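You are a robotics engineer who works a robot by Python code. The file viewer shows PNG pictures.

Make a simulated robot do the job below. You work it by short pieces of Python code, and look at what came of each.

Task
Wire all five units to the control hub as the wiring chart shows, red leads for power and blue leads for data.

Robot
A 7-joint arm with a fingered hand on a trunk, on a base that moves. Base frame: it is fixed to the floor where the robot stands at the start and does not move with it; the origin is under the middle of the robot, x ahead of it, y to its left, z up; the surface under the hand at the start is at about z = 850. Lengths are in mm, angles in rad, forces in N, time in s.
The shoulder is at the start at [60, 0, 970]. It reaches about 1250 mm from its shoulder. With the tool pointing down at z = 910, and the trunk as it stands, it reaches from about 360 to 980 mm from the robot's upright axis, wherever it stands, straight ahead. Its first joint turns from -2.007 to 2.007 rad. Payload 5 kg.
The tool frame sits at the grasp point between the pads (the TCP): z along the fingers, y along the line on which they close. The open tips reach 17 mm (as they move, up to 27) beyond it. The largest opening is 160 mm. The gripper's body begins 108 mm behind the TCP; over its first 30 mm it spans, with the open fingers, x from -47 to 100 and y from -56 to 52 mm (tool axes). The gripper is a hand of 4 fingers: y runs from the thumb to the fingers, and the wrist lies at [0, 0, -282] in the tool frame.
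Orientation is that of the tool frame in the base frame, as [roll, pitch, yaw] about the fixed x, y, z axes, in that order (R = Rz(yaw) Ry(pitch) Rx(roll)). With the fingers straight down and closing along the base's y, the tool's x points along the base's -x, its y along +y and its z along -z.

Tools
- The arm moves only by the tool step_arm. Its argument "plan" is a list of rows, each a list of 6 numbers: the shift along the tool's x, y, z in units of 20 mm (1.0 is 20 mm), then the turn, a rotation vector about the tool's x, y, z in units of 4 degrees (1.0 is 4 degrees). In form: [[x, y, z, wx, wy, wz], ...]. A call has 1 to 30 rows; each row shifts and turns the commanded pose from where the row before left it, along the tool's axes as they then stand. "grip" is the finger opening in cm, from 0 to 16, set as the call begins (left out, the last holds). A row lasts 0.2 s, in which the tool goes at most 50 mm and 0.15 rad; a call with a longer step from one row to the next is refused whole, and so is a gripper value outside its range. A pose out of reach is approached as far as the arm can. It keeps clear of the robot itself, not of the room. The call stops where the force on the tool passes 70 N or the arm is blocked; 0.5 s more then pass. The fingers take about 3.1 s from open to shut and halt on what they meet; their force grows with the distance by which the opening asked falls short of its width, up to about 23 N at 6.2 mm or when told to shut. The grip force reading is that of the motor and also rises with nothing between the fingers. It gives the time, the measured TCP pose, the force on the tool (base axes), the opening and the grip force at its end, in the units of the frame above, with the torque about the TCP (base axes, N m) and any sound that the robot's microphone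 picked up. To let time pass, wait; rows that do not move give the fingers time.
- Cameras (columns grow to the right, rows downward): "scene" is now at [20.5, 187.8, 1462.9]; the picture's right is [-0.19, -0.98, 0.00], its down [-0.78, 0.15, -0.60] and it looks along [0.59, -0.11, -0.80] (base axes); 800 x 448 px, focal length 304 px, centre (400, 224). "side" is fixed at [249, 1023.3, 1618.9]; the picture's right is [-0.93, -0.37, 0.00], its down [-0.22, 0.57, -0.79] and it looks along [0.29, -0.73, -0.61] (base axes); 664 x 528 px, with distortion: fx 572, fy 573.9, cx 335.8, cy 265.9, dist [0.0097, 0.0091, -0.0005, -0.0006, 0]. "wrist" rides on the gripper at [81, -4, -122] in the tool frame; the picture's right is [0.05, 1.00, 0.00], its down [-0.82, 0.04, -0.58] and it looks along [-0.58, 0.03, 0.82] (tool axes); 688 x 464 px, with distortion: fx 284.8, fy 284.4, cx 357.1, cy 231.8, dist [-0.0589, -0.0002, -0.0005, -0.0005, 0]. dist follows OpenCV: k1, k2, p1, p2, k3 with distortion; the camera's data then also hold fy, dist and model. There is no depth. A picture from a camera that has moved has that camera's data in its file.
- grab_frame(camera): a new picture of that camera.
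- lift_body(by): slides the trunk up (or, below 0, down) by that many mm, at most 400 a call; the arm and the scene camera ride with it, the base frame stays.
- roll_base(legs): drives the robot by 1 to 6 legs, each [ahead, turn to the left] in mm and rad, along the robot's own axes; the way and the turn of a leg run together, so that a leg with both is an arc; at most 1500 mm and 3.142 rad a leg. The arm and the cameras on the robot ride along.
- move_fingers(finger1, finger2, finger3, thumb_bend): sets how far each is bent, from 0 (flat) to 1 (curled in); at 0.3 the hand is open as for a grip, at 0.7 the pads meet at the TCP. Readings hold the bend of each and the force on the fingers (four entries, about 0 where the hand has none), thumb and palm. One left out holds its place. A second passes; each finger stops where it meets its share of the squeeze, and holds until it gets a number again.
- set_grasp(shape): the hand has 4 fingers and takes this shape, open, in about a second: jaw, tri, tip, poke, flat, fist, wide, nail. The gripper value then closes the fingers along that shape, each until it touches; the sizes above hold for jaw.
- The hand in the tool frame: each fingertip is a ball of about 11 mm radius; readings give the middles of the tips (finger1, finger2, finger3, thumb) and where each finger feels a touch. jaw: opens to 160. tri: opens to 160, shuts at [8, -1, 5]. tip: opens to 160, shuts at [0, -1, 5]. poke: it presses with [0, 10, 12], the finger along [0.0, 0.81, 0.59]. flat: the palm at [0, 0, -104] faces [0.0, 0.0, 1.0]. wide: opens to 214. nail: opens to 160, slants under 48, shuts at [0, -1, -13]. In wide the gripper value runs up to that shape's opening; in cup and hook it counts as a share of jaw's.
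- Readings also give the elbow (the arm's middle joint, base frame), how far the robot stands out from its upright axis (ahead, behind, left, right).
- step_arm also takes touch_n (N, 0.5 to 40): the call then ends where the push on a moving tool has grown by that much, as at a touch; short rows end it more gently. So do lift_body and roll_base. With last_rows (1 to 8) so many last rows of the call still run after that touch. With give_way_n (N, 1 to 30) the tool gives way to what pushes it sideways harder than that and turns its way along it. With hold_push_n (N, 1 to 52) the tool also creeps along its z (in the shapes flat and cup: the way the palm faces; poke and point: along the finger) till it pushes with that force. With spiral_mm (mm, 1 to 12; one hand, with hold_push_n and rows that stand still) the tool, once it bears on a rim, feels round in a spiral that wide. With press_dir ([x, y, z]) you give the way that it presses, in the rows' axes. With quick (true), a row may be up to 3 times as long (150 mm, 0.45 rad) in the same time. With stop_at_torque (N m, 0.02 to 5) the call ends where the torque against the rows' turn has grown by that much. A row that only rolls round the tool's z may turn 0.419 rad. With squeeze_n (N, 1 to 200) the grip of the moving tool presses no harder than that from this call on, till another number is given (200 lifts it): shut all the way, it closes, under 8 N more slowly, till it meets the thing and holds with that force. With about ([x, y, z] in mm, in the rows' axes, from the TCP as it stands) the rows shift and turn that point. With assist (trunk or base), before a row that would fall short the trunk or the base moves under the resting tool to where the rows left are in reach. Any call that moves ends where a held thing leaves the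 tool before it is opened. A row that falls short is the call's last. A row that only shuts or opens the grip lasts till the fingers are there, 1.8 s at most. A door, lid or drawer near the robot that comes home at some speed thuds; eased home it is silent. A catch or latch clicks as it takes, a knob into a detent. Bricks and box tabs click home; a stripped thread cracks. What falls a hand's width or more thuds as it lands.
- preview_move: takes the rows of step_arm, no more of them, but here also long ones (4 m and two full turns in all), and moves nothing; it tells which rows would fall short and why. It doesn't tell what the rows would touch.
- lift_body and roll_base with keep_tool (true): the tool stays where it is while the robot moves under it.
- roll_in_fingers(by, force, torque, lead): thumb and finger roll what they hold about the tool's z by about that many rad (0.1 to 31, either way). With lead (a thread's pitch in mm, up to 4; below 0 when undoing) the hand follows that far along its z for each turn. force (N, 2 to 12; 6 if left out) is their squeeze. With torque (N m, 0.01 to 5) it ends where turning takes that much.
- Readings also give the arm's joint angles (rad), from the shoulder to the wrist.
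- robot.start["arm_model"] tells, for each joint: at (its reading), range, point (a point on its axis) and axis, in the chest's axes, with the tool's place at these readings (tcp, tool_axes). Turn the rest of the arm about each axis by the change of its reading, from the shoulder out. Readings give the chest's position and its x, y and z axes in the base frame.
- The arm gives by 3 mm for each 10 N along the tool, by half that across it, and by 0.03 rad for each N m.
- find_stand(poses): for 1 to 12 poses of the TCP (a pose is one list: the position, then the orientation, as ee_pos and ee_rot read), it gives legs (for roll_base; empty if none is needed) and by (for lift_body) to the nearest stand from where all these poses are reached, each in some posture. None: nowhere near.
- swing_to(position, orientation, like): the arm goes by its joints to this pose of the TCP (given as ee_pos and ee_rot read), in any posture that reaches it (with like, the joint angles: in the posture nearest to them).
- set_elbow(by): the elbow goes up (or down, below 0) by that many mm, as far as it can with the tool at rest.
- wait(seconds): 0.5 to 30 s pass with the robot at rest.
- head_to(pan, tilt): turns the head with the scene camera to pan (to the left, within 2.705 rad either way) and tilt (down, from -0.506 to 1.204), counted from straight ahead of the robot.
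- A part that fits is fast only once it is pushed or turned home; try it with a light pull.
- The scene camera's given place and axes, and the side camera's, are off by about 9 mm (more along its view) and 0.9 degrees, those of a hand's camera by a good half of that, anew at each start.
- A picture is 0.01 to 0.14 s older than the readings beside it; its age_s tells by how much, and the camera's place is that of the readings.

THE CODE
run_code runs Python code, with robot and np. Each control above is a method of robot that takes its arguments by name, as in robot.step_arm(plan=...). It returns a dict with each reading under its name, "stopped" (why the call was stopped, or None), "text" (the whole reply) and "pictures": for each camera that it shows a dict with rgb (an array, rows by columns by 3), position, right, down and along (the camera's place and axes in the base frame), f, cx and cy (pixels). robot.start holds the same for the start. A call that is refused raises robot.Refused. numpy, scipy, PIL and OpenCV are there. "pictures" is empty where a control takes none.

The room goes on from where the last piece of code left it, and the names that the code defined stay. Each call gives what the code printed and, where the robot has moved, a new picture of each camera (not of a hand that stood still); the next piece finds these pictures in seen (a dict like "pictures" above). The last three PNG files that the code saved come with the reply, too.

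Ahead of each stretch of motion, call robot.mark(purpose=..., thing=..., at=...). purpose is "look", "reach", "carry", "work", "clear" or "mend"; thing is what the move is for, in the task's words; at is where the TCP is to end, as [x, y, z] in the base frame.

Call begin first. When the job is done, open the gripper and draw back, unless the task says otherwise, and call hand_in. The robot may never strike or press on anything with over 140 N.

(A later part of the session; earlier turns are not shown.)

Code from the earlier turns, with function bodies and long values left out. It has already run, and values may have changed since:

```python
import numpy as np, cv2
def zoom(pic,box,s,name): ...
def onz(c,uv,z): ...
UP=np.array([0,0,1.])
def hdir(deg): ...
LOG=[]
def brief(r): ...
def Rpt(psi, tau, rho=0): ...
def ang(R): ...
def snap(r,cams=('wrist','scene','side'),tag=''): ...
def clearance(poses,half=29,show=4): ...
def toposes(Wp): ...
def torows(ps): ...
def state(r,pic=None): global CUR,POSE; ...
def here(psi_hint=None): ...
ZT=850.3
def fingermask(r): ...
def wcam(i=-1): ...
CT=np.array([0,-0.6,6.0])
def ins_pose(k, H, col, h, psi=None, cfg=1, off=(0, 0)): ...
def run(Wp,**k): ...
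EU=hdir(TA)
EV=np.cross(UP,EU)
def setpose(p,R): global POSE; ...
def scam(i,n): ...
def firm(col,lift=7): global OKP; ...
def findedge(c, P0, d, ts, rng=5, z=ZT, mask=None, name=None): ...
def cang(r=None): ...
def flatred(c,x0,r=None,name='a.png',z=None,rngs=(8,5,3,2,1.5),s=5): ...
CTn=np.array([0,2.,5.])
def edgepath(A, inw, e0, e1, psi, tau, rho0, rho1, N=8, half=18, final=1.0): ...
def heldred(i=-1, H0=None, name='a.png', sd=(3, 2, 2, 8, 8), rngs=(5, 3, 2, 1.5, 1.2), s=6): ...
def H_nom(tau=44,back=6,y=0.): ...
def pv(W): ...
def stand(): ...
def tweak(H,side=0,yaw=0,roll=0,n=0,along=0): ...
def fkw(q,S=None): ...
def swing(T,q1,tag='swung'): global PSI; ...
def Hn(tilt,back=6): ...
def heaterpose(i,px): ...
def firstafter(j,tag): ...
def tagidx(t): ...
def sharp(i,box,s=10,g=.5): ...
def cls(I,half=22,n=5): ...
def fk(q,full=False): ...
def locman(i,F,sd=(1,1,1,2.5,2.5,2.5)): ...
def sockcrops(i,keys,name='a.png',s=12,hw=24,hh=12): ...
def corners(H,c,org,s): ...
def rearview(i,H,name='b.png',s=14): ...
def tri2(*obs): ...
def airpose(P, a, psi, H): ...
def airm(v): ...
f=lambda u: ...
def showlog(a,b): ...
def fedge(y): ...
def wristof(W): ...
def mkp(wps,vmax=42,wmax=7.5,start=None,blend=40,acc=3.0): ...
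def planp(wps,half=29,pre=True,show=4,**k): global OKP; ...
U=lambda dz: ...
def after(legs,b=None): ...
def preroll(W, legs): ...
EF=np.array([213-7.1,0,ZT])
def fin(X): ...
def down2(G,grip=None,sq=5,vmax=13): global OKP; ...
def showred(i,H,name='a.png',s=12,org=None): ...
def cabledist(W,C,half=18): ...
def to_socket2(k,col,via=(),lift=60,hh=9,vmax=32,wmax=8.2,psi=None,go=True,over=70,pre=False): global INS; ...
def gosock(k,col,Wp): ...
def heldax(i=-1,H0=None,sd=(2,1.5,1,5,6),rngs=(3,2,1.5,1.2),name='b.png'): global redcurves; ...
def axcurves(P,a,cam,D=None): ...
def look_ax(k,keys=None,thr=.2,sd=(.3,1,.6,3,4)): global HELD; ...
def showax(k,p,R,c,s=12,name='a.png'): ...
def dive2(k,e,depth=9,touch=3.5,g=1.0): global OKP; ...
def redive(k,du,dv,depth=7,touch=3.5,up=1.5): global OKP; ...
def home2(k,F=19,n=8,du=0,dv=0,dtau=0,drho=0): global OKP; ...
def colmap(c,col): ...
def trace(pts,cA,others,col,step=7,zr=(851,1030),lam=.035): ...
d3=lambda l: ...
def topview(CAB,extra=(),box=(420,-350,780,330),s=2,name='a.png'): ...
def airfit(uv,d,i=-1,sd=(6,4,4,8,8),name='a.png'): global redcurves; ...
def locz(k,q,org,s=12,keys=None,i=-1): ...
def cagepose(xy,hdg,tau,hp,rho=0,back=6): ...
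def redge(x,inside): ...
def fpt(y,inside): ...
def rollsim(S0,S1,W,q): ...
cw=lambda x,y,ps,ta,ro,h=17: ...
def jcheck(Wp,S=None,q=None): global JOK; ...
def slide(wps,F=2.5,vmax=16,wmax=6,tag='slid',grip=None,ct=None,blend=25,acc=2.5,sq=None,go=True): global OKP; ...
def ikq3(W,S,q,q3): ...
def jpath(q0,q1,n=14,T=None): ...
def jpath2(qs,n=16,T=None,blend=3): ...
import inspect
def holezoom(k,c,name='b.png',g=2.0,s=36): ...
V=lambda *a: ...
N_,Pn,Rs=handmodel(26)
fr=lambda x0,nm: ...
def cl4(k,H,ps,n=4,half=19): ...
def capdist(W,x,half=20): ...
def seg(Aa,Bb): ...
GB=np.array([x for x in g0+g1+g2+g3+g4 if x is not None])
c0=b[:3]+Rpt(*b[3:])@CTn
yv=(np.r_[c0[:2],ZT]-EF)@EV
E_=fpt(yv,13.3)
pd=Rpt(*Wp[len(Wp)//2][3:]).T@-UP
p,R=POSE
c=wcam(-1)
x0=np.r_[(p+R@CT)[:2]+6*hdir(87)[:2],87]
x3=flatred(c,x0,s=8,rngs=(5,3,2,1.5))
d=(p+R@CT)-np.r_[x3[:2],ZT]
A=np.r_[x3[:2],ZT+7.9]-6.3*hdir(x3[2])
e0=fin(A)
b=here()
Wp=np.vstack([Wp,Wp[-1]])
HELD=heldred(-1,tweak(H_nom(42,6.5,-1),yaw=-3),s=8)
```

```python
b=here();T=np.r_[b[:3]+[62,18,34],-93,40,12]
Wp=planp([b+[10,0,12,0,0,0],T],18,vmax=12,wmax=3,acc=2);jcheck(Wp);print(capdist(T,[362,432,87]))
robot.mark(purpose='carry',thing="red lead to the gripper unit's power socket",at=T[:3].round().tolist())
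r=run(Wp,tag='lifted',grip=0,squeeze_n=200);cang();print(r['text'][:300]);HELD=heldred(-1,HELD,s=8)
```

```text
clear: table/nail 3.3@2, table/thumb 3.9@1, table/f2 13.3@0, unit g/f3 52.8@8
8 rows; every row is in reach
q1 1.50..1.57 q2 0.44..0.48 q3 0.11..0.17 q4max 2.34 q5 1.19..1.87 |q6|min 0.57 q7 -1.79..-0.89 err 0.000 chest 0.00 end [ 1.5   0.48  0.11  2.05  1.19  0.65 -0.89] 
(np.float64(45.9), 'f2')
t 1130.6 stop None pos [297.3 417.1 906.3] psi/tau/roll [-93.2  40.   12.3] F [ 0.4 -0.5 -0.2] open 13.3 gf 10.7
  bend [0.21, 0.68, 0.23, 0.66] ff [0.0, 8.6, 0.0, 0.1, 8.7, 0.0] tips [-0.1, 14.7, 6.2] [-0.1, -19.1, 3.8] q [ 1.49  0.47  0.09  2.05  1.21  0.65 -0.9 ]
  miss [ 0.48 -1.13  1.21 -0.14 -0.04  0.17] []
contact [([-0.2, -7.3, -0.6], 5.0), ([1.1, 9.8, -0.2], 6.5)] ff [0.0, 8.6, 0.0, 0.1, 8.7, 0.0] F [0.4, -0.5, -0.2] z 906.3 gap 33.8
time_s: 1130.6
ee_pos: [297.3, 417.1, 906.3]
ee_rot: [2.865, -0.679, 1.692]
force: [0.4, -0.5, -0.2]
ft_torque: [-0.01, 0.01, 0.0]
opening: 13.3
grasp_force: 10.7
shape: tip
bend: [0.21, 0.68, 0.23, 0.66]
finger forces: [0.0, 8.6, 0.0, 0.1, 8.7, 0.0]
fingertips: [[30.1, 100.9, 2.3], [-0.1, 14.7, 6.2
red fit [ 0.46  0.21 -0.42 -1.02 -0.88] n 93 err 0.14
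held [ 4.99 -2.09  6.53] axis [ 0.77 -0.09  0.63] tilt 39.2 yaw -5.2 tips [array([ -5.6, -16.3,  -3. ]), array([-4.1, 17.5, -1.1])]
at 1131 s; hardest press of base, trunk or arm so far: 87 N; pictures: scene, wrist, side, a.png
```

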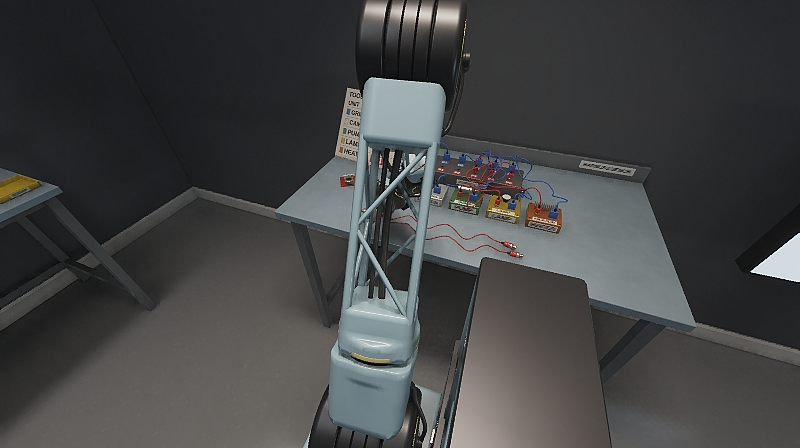

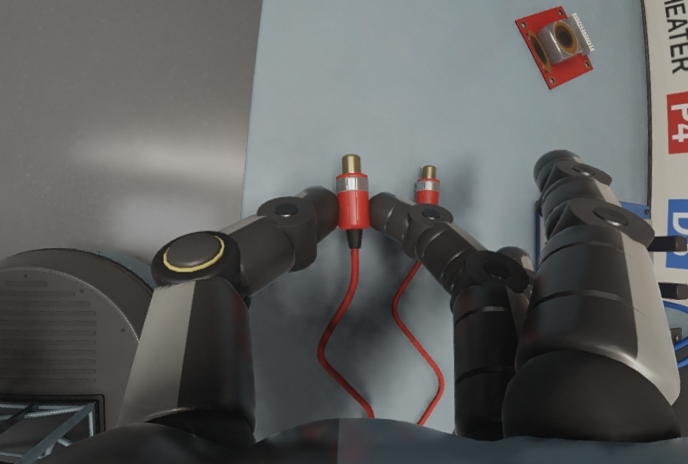

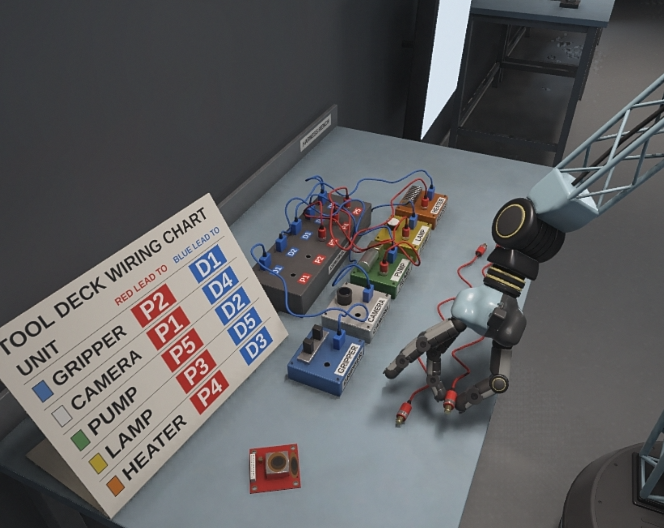

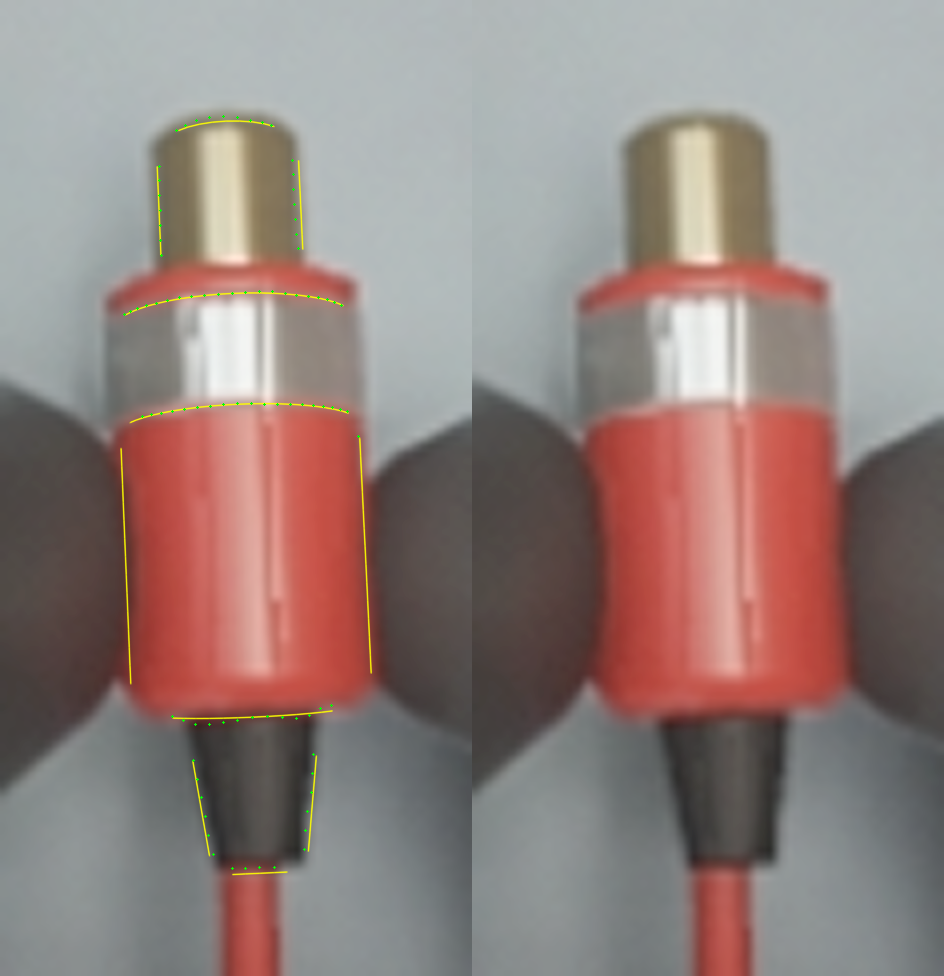

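```python
r=state(robot.move_fingers(finger1=0,finger3=0));cang()
robot.mark(purpose='carry',thing="red lead to the gripper unit's power socket",at=[302,690,906])
r=state(robot.roll_base(legs=[[275,0]]));brief(r);cang();print(r['robot x, y, heading']);snap(r,tag='dragged');HELD=heldred(-1,HELD,s=8)
zoom(LOG[-1]['side'],(330,220,600,528),4,'b.png')
```

```text
contact [([0.3, -7.5, -2.3], 17.2), ([1.1, 10.1, 0.1], 6.2)] ff [0.1, 9.1, 0.0, 0.0, 9.0, 0.0] F [0.6, 0.4, -0.4] z 905.7 gap 33.8
t 1134.2 stop None pos [296.4 702.3 903.9] psi/tau/roll [-92.6  40.   12.2] F [0.4 0.3 0.2] open 134.8 gf 9.0
  bend [0.01, 0.68, 0.02, 0.66] ff [0.0, 9.1, 0.1, 0.1, 9.0, 0.0] tips [-0.1, 14.7, 6.2] [-0.1, -19.1, 3.8] q [ 1.49  0.47  0.09  2.05  1.21  0.65 -0.9 ]
contact [([0.5, -7.4, -2.6], 19.7), ([1.4, 10.1, 0.2], 8.0)] ff [0.0, 9.1, 0.1, 0.1, 9.0, 0.0] F [0.4, 0.3, 0.2] z 903.9 gap 33.8
[-319.7, 374.9, 1.565]
red fit [-0.14  0.16  0.49  0.23 -0.02] n 93 err 0.13
held [ 5.17 -2.25  6.05] axis [ 0.77 -0.09  0.63] tilt 39.2 yaw -5.4 tips [array([ -5.6, -16.5,  -3.4]), array([-3.9, 17.3, -1.6])]
at 1134 s; hardest press of base, trunk or arm so far: 87 N; pictures: scene, wrist, side, a.png, b.png
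```

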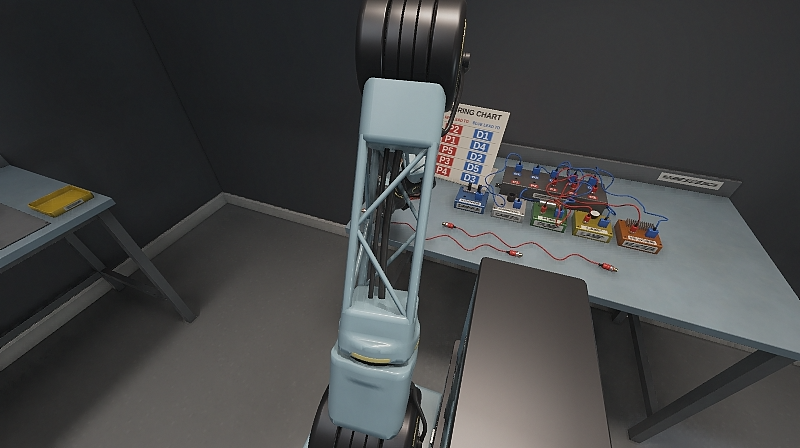

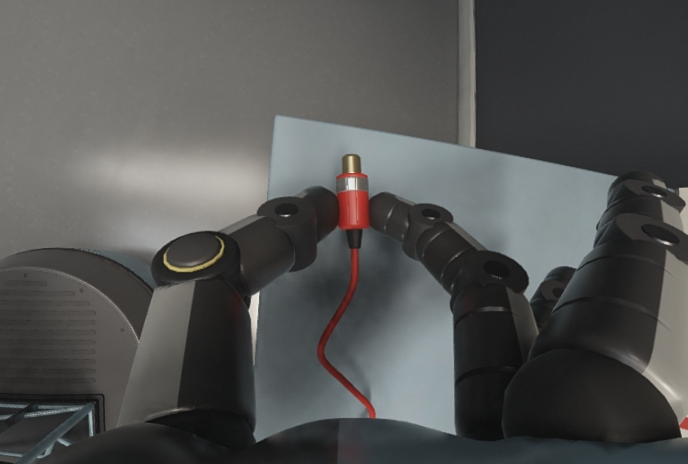

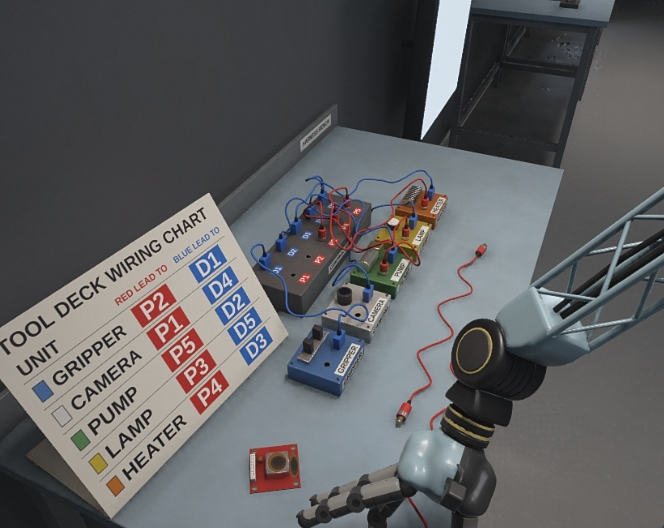

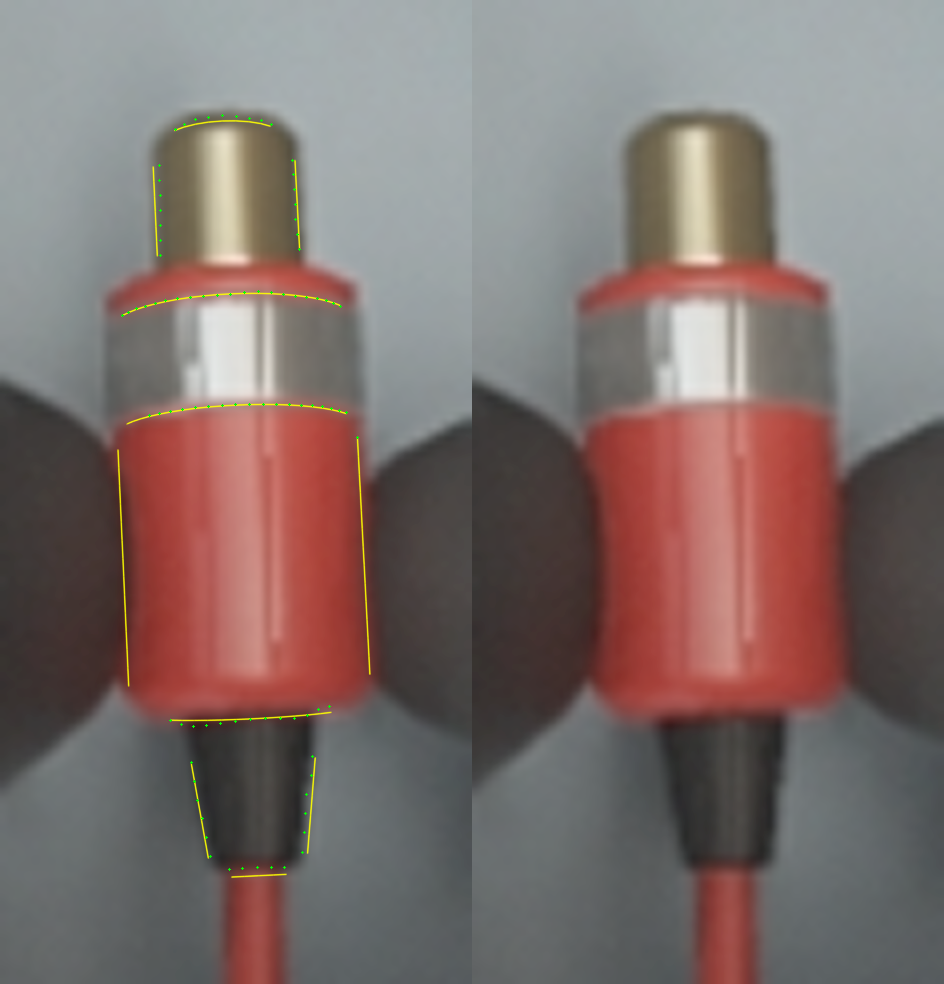

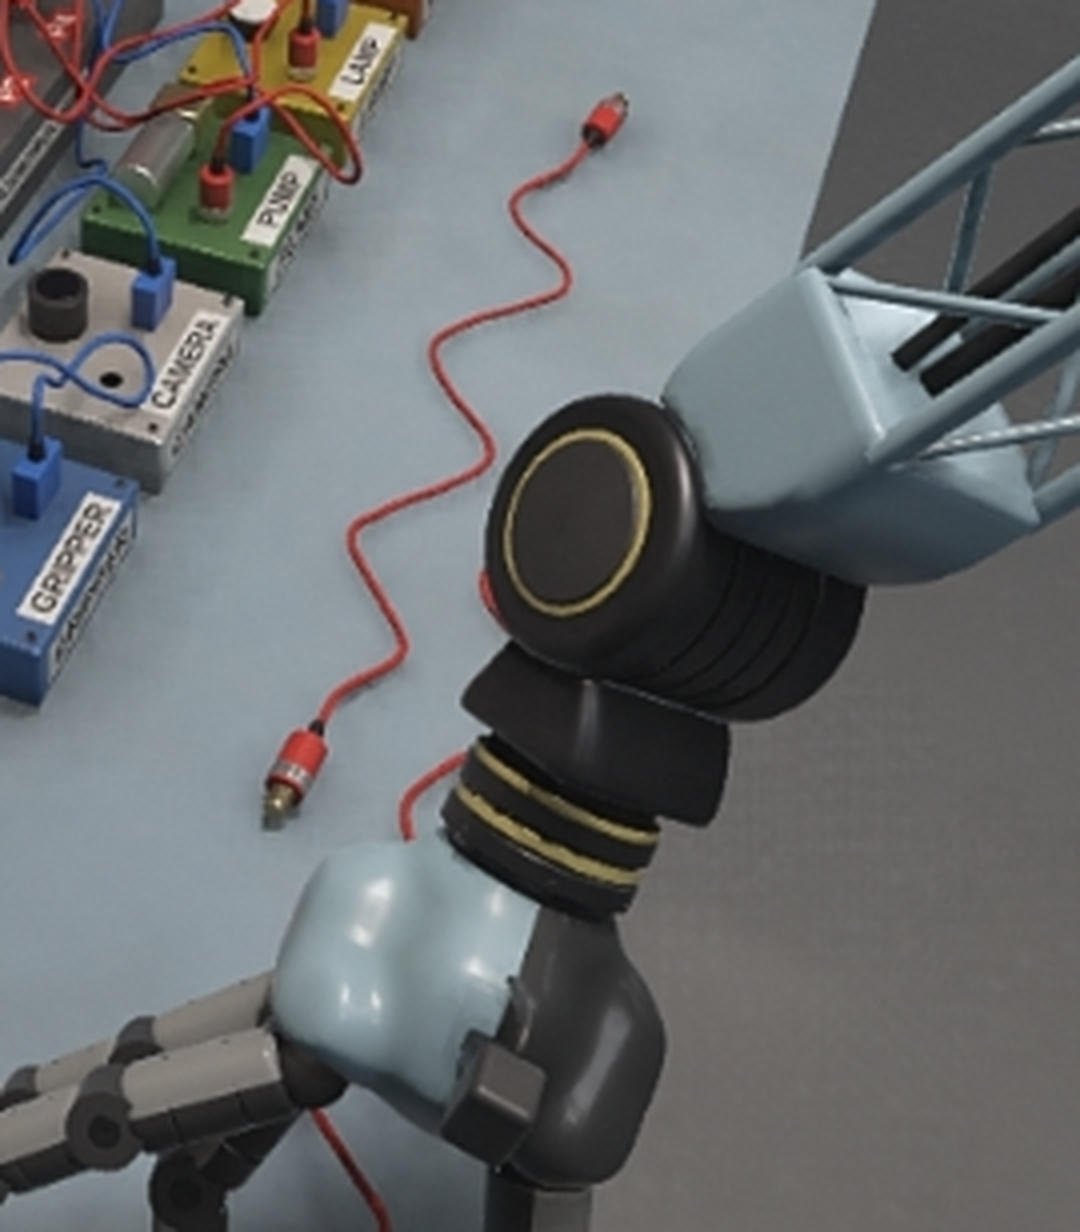

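```python
csn=scam(-1,'scene');print(onz(csn,(513,253.5),ZT+8))
for ps in(-18,-22,-26,-30): print(ps,cl4('gP',HELD,ps,half=17))
b=here();INS=ins_pose('gP',HELD,'R',9,psi=-24);INS[3]+=360*np.round((-24-INS[3])/360);print(b,INS)
for v1,v2 in(((370,610,1020,-70,5,-5),(470,470,1040,-40,-30,-12)),((380,620,1030,-65,0,0),(480,470,1050,-35,-32,-8)),((400,600,1030,-70,5,0),(490,450,1050,-50,-30,-10))):
    Wp=mkp([b+U(35),v1,v2,INS+U(65),INS+U(28)],vmax=30,wmax=7);print(len(Wp),end=' ');Q=jcheck(Wp);print('   ',end='');jcheck(mkp([INS-U(19)],start=Wp[-1]),None,Q[-1]);clearance(toposes(Wp),18,3)
```

```text
[294.36 218.92 858.3 ]
-18 [(4.2, 'plug gD', 'thumb'), (6.7, 'feat g', 'f2'), (38.8, 'table', 'nail'), (62.4, 'unit c', 'thumb')]
-22 [(5.5, 'feat g', 'f2'), (5.6, 'plug gD', 'thumb'), (38.8, 'table', 'nail'), (66.0, 'unit c', 'thumb')]
-26 [(4.3, 'feat g', 'f2'), (7.2, 'plug gD', 'thumb'), (38.8, 'table', 'nail'), (69.4, 'unit c', 'thumb')]
-30 [(3.2, 'feat g', 'f2'), (8.3, 'plug gD', 'thumb'), (38.8, 'table', 'nail'), (73.0, 'unit c', 'thumb')]
[295.98 703.09 905.77 -92.73  39.96  12.18] [506.94 410.76 928.24 -24.   -50.79   5.41]
23 q1 1.09..1.49 q2 0.41..0.58 q3 -0.50..0.09 q4max 2.05 q5 -2.06..1.21 |q6|min 0.13 q7 -0.89..1.00 err 0.000 chest -0.04 end [ 1.24  0.54 -0.32  1.9  -2.06  0.21  1.  ] 
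   q1 1.24..1.34 q2 0.54..0.60 q3 -0.32..-0.19 q4max 1.92 q5 -2.22..-2.06 |q6|min 0.21 q7 1.00..1.14 err 0.000 chest -0.13 end [ 1.34  0.6  -0.19  1.92 -2.22  0.31  1.14] 
clear: plug gD/nail 26.8@22, plug gD/thumb 29.3@22, feat g/f2 29.3@22
23 q1 1.09..1.49 q2 0.41..0.54 q3 -0.51..0.09 q4max 2.05 q5 -2.06..1.21 |q6|min 0.12 q7 -0.89..1.01 err 0.000 chest -0.04 end [ 1.23  0.54 -0.33  1.9  -2.06  0.21  1.01] 
   q1 1.23..1.34 q2 0.54..0.60 q3 -0.33..-0.19 q4max 1.92 q5 -2.23..-2.06 |q6|min 0.21 q7 1.01..1.15 err 0.000 chest -0.13 end [ 1.34  0.6  -0.19  1.92 -2.23  0.31  1.15] 
clear: plug gD/nail 26.8@22, plug gD/thumb 29.3@22, feat g/f2 29.3@22
23 q1 1.09..1.49 q2 0.41..0.63 q3 -0.47..0.09 q4max 2.05 q5 -2.04..1.21 |q6|min 0.16 q7 -0.89..0.98 err 0.000 chest -0.04 end [ 1.25  0.54 -0.31  1.9  -2.04  0.22  0.98] 
   q1 1.25..1.35 q2 0.54..0.60 q3 -0.31..-0.17 q4max 1.92 q5 -2.21..-2.04 |q6|min 0.22 q7 0.98..1.13 err 0.000 chest -0.12 end [ 1.35  0.6  -0.17  1.92 -2.21  0.31  1.13] 
clear: plug gD/nail 26.8@22, plug gD/thumb 29.3@22, feat g/f2 29.3@22
at 1134 s; hardest press of base, trunk or arm so far: 87 N; pictures: none, as the robot has not moved
```

```python
INS=ins_pose('gP',HELD,'R',9,psi=-23);INS[3]+=360*np.round((-24-INS[3])/360);S=stand();q0=np.array(CUR['joint angles'])
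for hh,q3 in((130,0.05),(130,.2)):
    T=INS+[-15,8,hh,0,0,0];qh,e_=ikq3(T,S,[1.45,.45,0,1.8,1.1,-.4,-2.1],q3);print(qh.round(2),e_)
    ps=[fkw(q0+(qh-q0)*f,S) for f in np.linspace(0,1,11)];m=clearance(ps,18,4)
    jcheck(mkp([INS+U(60),INS-U(19)],start=T),None,qh)
for p_,R_ in ps:
    X=p_+Pn@R_.T;i=(X[:,2]-Rs).argmin();print(p_.round(),ang(R_).round(),'low',N_[i],X[i].round(),'chord',round(np.linalg.norm(p_-[294,235,858])))
```

```text
[ 1.52  0.37  0.05  1.88  1.69 -0.33 -2.89] 4.733246753733102e-05
clear: table/nail 31.6@0, table/thumb 35.6@0, table/f2 43.2@0, table/f3 61.1@0
q1 1.49..1.56 q2 0.37..0.59 q3 -0.00..0.08 q4max 1.92 q5 0.99..1.69 |q6|min 0.31 q7 -2.89..-2.18 err 0.000 chest -0.01 end [ 1.56  0.59  0.08  1.92  0.99 -0.4  -2.18] 
[ 1.65  0.37  0.2   1.88  1.64 -0.38 -2.88] 5.054238581577052e-05
clear: table/nail 31.6@0, table/thumb 35.6@0, table/f2 43.2@0, table/f3 61.1@0
q1 1.62..1.66 q2 0.37..0.60 q3 0.16..0.20 q4max 1.92 q5 1.02..1.64 |q6|min 0.37 q7 -2.88..-2.26 err 0.000 chest 0.05 end [ 1.66  0.6   0.2   1.92  1.02 -0.45 -2.26] 
[295. 703. 905.] [-93.  40.  12.] low nail [270. 710. 880.] chord 470
[332. 685. 914.] [-88.  35.  23.] low nail [312. 688. 884.] chord 455
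[366. 663. 925.] [-82.  27.  32.] low nail [351. 662. 892.] chord 439
[396. 638. 938.] [-73.  16.  39.] low nail [387. 633. 904.] chord 424
[423. 611. 953.] [-62.   2.  42.] low nail [418. 600. 919.] chord 409
[446. 581. 969.] [-50. -12.  42.] low nail [437. 578. 934.] chord 394
[465. 550. 986.] [-39. -25.  38.] low nail [458. 541. 952.] chord 381
[ 479.  518. 1004.] [-32. -36.  32.] low nail [474. 503. 971.] chord 368
[ 488.  485. 1022.] [-27. -43.  24.] low nail [485. 464. 992.] chord 356
[ 492.  451. 1040.] [-24. -48.  15.] low nail [ 490.  426. 1015.] chord 345
[ 492.  419. 1058.] [-23. -51.   5.] low nail [ 489.  389. 1038.] chord 336
at 1134 s; hardest press of base, trunk or arm so far: 87 N; pictures: none, as the robot has not moved
```

```python
T=INS+[-10,6,90,0,0,0];qh,e_=ikq3(T,S,[1.45,.45,0,1.8,1.1,-.4,-2.1],.08);print(qh.round(2),e_)
ps=[fkw(q0+(qh-q0)*f,S) for f in np.linspace(0,1,21)];m=clearance(ps,18,6);print(min(min([v[0] for v in cabledist(np.r_[p_,ang(R_)],GB,18).values()]+[25]) for p_,R_ in ps))
robot.mark(purpose='carry',thing="red lead to the gripper unit's power socket",at=T[:3].round().tolist())
try:
    r=swing(T,qh);cang();snap(r,tag='above gP');HELD=heldred(-1,HELD,s=8)
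except robot.Refused as ex: print('refused',ex)
```

```text
[ 1.55  0.42  0.08  1.9   1.47 -0.34 -2.67] 6.772426591151838e-05
clear: table/nail 30.8@1, table/thumb 34.9@1, table/f2 43.2@0, table/f3 61.1@0, feat g/nail 73.2@17, feat g/thumb 75.1@17
25
refused it found no way there; nothing moved
at 1134 s; hardest press of base, trunk or arm so far: 87 N; pictures: scene, wrist, side
```

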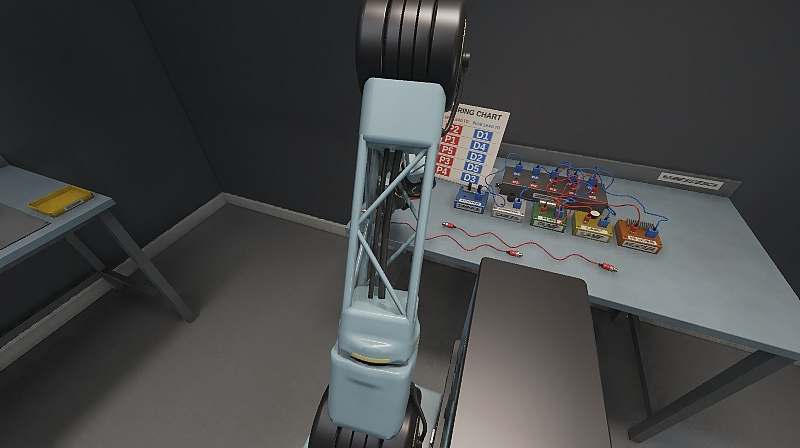

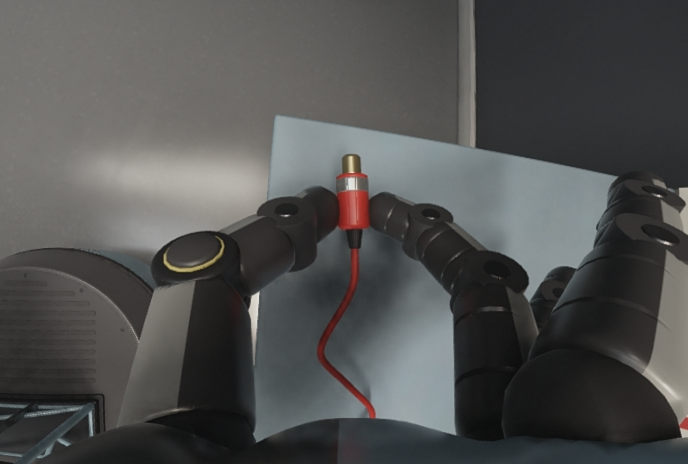

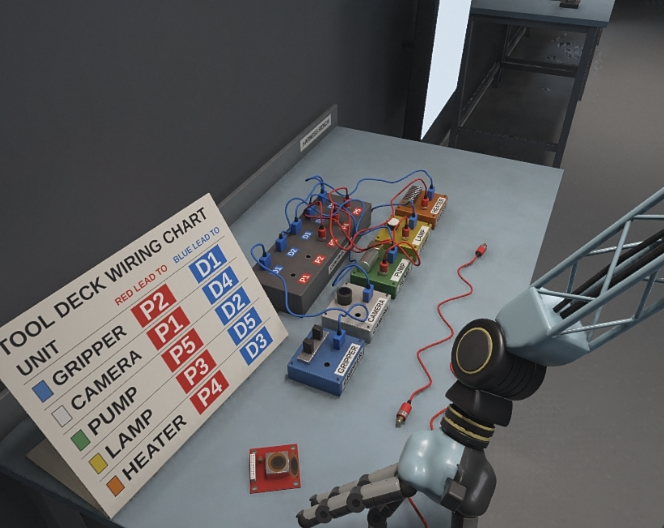

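```python
for n in(18,22):
    Wp=jpath2([q0,q0+(qh-q0)*np.array([.1,-.25,.1,.4,.1,.1,.1])+[0,-.06,0,0,0,0,0],qh],n=n,T=T);Q=jcheck(Wp);rows=np.array(torows(toposes(Wp)));print(n,np.linalg.norm(rows[:,:3],axis=1).max()*20,np.linalg.norm(rows[:,3:],axis=1).max()*4)
print(np.round(Q,2));print(pv(Wp));clearance(toposes(Wp),18,4)
```

```text
q1 1.09..1.58 q2 0.42..0.47 q3 -0.50..0.15 q4max 2.05 q5 1.10..1.55 |q6|min 0.01 q7 -2.61..-0.89 err 0.000 chest 0.00 end [ 1.09  0.47 -0.5   1.9   1.55 -0.12 -2.61] 
18 29.07555605659159 7.574384199392053
q1 1.09..1.58 q2 0.42..0.47 q3 -0.50..0.15 q4max 2.05 q5 1.11..1.55 |q6|min 0.00 q7 -2.61..-0.89 err 0.000 chest 0.00 end [ 1.09  0.47 -0.5   1.9   1.55 -0.12 -2.61] 
22 23.104922505821133 6.0060236030172245
[[ 1.49  0.47  0.09  2.05  1.21  0.65 -0.89]
 [ 1.49  0.46  0.09  2.04  1.21  0.62 -0.94]
 [ 1.49  0.45  0.09  2.02  1.22  0.59 -0.99]
 [ 1.5   0.44  0.09  2.    1.23  0.56 -1.04]
 [ 1.5   0.43  0.1   1.99  1.24  0.52 -1.12]
 [ 1.51  0.42  0.1   1.98  1.25  0.47 -1.19]
 [ 1.51  0.42  0.1   1.98  1.26  0.43 -1.27]
 [ 1.52  0.42  0.11  1.97  1.27  0.37 -1.36]
 [ 1.53  0.42  0.11  1.97  1.27  0.32 -1.45]
 [ 1.54  0.42  0.12  1.96  1.28  0.26 -1.55]
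 [ 1.55  0.42  0.13  1.96  1.28  0.2  -1.64]
 [ 1.57  0.43  0.14  1.95  1.28  0.14 -1.72]
 [ 1.58  0.43  0.15  1.95  1.26  0.09 -1.78]
 [ 1.57  0.43  0.14  1.94  1.21  0.04 -1.82]
 [ 1.52  0.42  0.08  1.93  1.16  0.   -1.84]
 [ 1.46  0.42 -0.01  1.93  1.13 -0.02 -1.87]
 [ 1.37  0.42 -0.12  1.92  1.12 -0.03 -1.9 ]
 [ 1.28  0.43 -0.24  1.92  1.11 -0.04 -1.94]
 [ 1.19  0.44 -0.36  1.91  1.11 -0.03 -1.99]
 [ 1.09  0.46 -0.49  1.91  1.13 -0.03 -2.04]
 [ 1.09  0.46 -0.49  1.91  1.41 -0.06 -2.37]
 [ 1.09  0.47 -0.49  1.9   1.51 -0.1  -2.52]
 [ 1.09  0.47 -0.5   1.9   1.55 -0.12 -2.61]]
every row is in reach
clear: table/nail 31.9@0, table/thumb 36.0@0, table/f2 43.6@0, table/f3 61.3@0
at 1134 s; hardest press of base, trunk or arm so far: 87 N; pictures: scene, wrist, side
```

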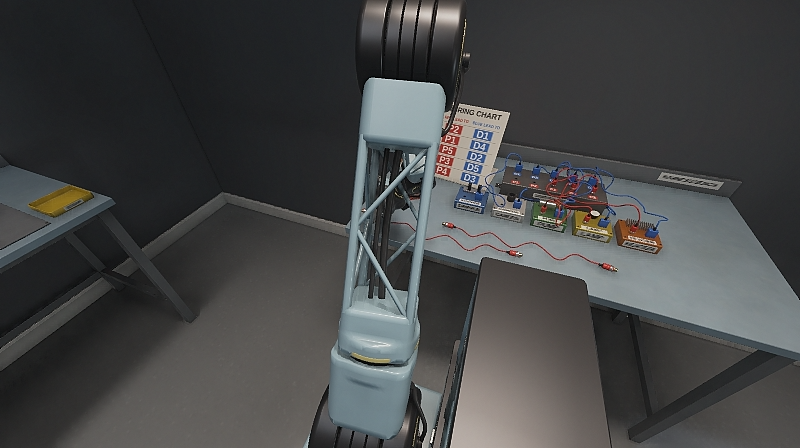

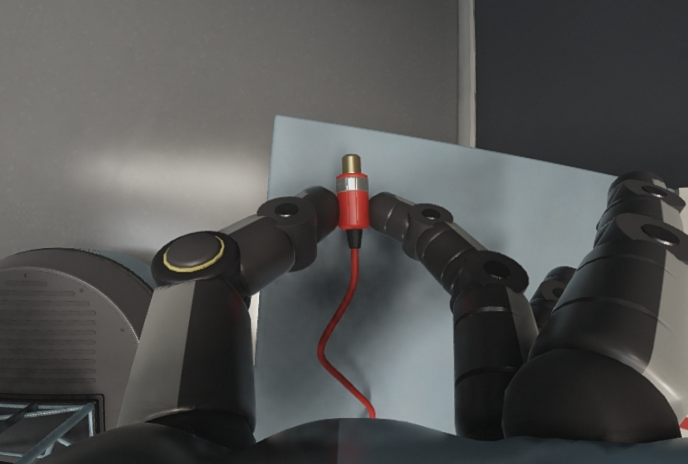

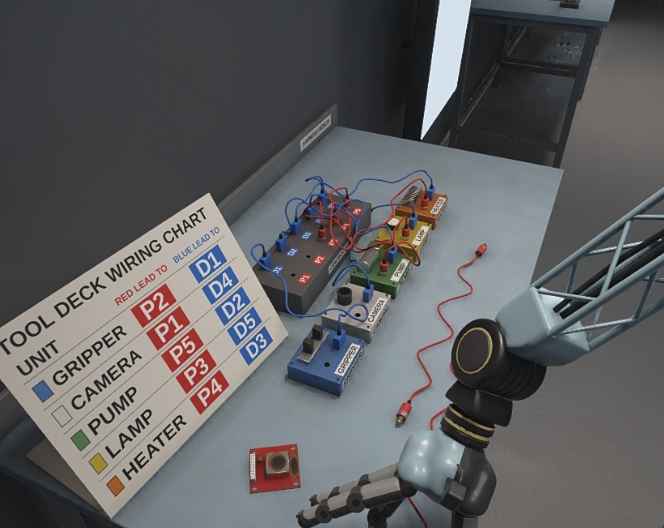

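```python
res=[]
for dtau in(0,-5):
  T=INS+[-10,6,85,0,dtau,0];qh,e_=ikq3(T,S,[1.45,.45,0,1.8,1.1,-.4,-2.1],.08)
  for q5c in(.6,.9,1.1,1.25,1.45):
    qa=q0+(qh-q0)*.4;qa[4]=q5c;qa[5]=.3;qa[6]=q0[6]+q0[4]-q5c+(qh[4]+qh[6]-q0[4]-q0[6])*.4;qa[1]-=.03
    qb=q0+(qh-q0)*.9;qb[4]=q5c;qb[5]=-.27;qb[6]=q0[6]+q0[4]-q5c+(qh[4]+qh[6]-q0[4]-q0[6])*.9
    Wp=jpath2([q0,qa,qb,qh],n=20,T=T);print(dtau,q5c,end=' ');Q=jcheck(Wp);res.append(Wp)
```

```text
0 0.6 q1 1.09..1.54 q2 0.43..0.47 q3 -0.49..0.09 q4max 2.05 q5 0.57..1.48 |q6|min 0.04 q7 -2.54..-0.89 err 0.000 chest -0.01 end [ 1.09  0.47 -0.49  1.9   1.48 -0.12 -2.54] 
0 0.9 q1 1.09..1.52 q2 0.43..0.47 q3 -0.50..0.09 q4max 2.05 q5 0.76..1.48 |q6|min 0.03 q7 -2.54..-0.89 err 0.000 chest -0.02 end [ 1.09  0.47 -0.5   1.9   1.48 -0.12 -2.54] 
0 1.1 q1 1.09..1.54 q2 0.43..0.47 q3 -0.50..0.10 q4max 2.05 q5 0.91..1.48 |q6|min 0.01 q7 -2.54..-0.89 err 0.000 chest -0.01 end [ 1.1   0.47 -0.49  1.9   1.48 -0.13 -2.54] 
0 1.25 q1 1.09..1.56 q2 0.43..0.47 q3 -0.50..0.13 q4max 2.05 q5 1.04..1.48 |q6|min 0.01 q7 -2.54..-0.89 err 0.000 chest -0.01 end [ 1.09  0.47 -0.5   1.9   1.48 -0.12 -2.54] 
0 1.45 q1 1.09..1.58 q2 0.43..0.47 q3 -0.50..0.15 q4max 2.05 q5 1.21..1.48 |q6|min 0.00 q7 -2.54..-0.89 err 0.000 chest 0.00 end [ 1.09  0.47 -0.5   1.9   1.48 -0.12 -2.54] 
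-5 0.6 q1 1.09..1.53 q2 0.43..0.48 q3 -0.48..0.09 q4max 2.05 q5 0.56..1.21 |q6|min 0.03 q7 -2.01..-0.89 err 0.000 chest -0.02 end [ 1.09  0.48 -0.48  1.95  0.96 -0.23 -2.01] 
-5 0.9 q1 1.11..1.52 q2 0.43..0.47 q3 -0.45..0.09 q4max 2.05 q5 0.76..1.21 |q6|min 0.03 q7 -2.03..-0.89 err 0.000 chest -0.02 end [ 1.11  0.47 -0.45  1.95  0.98 -0.24 -2.03] 
-5 1.1 q1 1.14..1.53 q2 0.43..0.47 q3 -0.41..0.10 q4max 2.05 q5 0.91..1.21 |q6|min 0.01 q7 -2.07..-0.89 err 0.000 chest -0.02 end [ 1.14  0.47 -0.41  1.95  1.   -0.25 -2.07] 
-5 1.25 q1 1.16..1.55 q2 0.43..0.47 q3 -0.38..0.13 q4max 2.05 q5 1.02..1.23 |q6|min 0.01 q7 -2.09..-0.89 err 0.000 chest -0.01 end [ 1.16  0.46 -0.38  1.95  1.02 -0.26 -2.09] 
-5 1.45 q1 1.10..1.57 q2 0.43..0.47 q3 -0.45..0.16 q4max 2.05 q5 1.03..1.41 |q6|min 0.00 q7 -2.16..-0.89 err 0.000 chest 0.00 end [ 1.18  0.46 -0.36  1.95  1.03 -0.27 -2.11]
at 1134 s; hardest press of base, trunk or arm so far: 87 N; pictures: none, as the robot has not moved
```

```python
res={}
for dtau in(0,-5):
  T=INS+[-10,6,85,0,dtau,0];qh,e_=ikq3(T,S,[1.45,.45,0,1.8,1.1,-.4,-2.1],.1);print(qh.round(2))
  for q6a in(.3,.2):
    qa=q0+(qh-q0)*.75;qa[4]=qh[4];qa[5]=q6a;qa[6]=qh[6];qa[1]-=.03
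    Wp=jpath2([q0,qa,qh],n=22,T=T);print(dtau,q6a,end=' ');Q=jcheck(Wp);res[dtau,q6a]=Wp
    rows=np.array(torows(toposes(Wp)));print('   ',np.linalg.norm(rows[:,:3],axis=1).max()*20,np.linalg.norm(rows[:,3:],axis=1).max()*4,end=' ');clearance(toposes(Wp),18,4)
for w in res[-5,.3][::2]: print(w.round(),round(np.linalg.norm(w[:3]-[294,235,858])))
```

```text
[ 1.57  0.43  0.1   1.9   1.44 -0.35 -2.64]
0 0.3 q1 1.30..1.68 q2 0.42..0.47 q3 -0.24..0.27 q4max 2.05 q5 1.21..1.47 |q6|min 0.00 q7 -2.59..-0.89 err 0.000 chest 0.05 end [ 1.3   0.44 -0.24  1.9   1.47 -0.23 -2.59] 
    24.271134460506786 9.518264539294966 clear: table/nail 31.9@0, table/thumb 36.0@0, table/f2 43.6@0, table/f3 61.3@0
0 0.2 q1 1.21..1.69 q2 0.42..0.47 q3 -0.34..0.27 q4max 2.05 q5 1.21..1.48 |q6|min 0.01 q7 -2.57..-0.89 err 0.000 chest 0.05 end [ 1.21  0.45 -0.34  1.9   1.48 -0.19 -2.57] 
    22.247392026932058 8.940751091491139 clear: table/nail 31.9@0, table/thumb 36.0@0, table/f2 43.6@0, table/f3 61.3@0
[ 1.55  0.44  0.1   1.95  1.15 -0.43 -2.35]
-5 0.3 q1 1.37..1.63 q2 0.42..0.47 q3 -0.13..0.22 q4max 2.05 q5 1.01..1.21 |q6|min 0.02 q7 -2.25..-0.89 err 0.000 chest 0.03 end [ 1.37  0.44 -0.13  1.95  1.11 -0.35 -2.25] 
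    22.95893307625596 10.542587318111243 clear: table/nail 31.9@0, table/thumb 36.0@0, table/f2 43.6@0, table/f3 61.3@0
-5 0.2 q1 1.33..1.63 q2 0.42..0.47 q3 -0.17..0.21 q4max 2.05 q5 0.97..1.21 |q6|min 0.00 q7 -2.23..-0.89 err 0.000 chest 0.02 end [ 1.33  0.44 -0.17  1.95  1.1  -0.33 -2.23] 
    21.460568678392473 9.993281463063072 clear: table/nail 31.5@1, table/thumb 35.6@1, table/f2 43.6@0, table/f3 61.3@0
[296. 703. 906. -93.  40.  12.] 471
[313. 691. 910. -84.  35.  21.] 459
[334. 675. 916. -71.  25.  31.] 446
[357. 657. 925. -52.  10.  37.] 432
[381. 635. 937. -29. -10.  38.] 417
[408. 610. 952.  -8. -27.  30.] 403
[433. 578. 960.  -5. -34.  23.] 383
[456. 538. 966.  -9. -39.  18.] 361
[473. 502. 976. -13. -44.  14.] 342
[485. 469. 988. -16. -48.  10.] 329
[ 493.  440. 1001.  -20.  -52.    7.] 319
[ 497.  417. 1013.  -23.  -56.    5.] 314
at 1134 s; hardest press of base, trunk or arm so far: 87 N; pictures: none, as the robot has not moved
```

```python
T=INS+[-10,6,85,0,-5,0];qh,e_=ikq3(T,S,[1.45,.45,0,1.8,1.1,-.4,-2.1],.1);qa=q0+(qh-q0)*.75;qa[4]=qh[4];qa[5]=.3;qa[6]=qh[6];qa[1]-=.03
Wp=jpath2([q0,qa,qh],n=28,T=T);Q=jcheck(Wp);rows=np.array(torows(toposes(Wp)));m=np.linalg.norm(rows[:,3:],axis=1).max()*4;t=pv(Wp);print(m,t)
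OKP=JOK and m<8.55 and 'every row' in t
r=run(Wp,tag='above gP');cang();HELD=heldred(-1,HELD,s=8);zoom(LOG[-1]['side'],(250,220,520,450),4,'b.png')
```

```text
q1 1.37..1.63 q2 0.42..0.47 q3 -0.12..0.22 q4max 2.05 q5 1.01..1.21 |q6|min 0.02 q7 -2.25..-0.89 err 0.000 chest 0.03 end [ 1.37  0.44 -0.12  1.95  1.11 -0.35 -2.25] 
8.30627473660726 every row is in reach
t 1141.0 stop None pos [ 499.8  417.2 1014.1] psi/tau/roll [-23.  -55.7   5.2] F [-0.5  0.9 -0.9] open 134.8 gf 8.7
  bend [0.0, 0.68, 0.02, 0.66] ff [0.0, 8.9, 0.1, 0.1, 8.9, 0.0] tips [-0.1, 14.7, 6.2] [-0.1, -19.1, 3.8] q [ 1.41  0.44 -0.08  1.94  1.13 -0.36 -2.29]
  miss [ 1.35 -0.59  0.16 -0.01  0.12 -0.2 ] []
contact [([-0.1, -7.2, -1.0], 7.9), ([0.8, 10.0, 0.3], 4.9)] ff [0.0, 8.9, 0.1, 0.1, 8.9, 0.0] F [-0.5, 0.9, -0.9] z 1014.1 gap 33.8
red fit [-0.4  -0.05  1.54 -0.25  0.66] n 88 err 0.14
held [ 5.84 -2.16  4.67] axis [ 0.76 -0.09  0.64] tilt 39.9 yaw -5.2 tips [array([ -5.1, -16.5,  -5. ]), array([-3.6, 17.3, -3.1])]
at 1142 s; hardest press of base, trunk or arm so far: 87 N; pictures: scene, wrist, side, a.png, b.png
```

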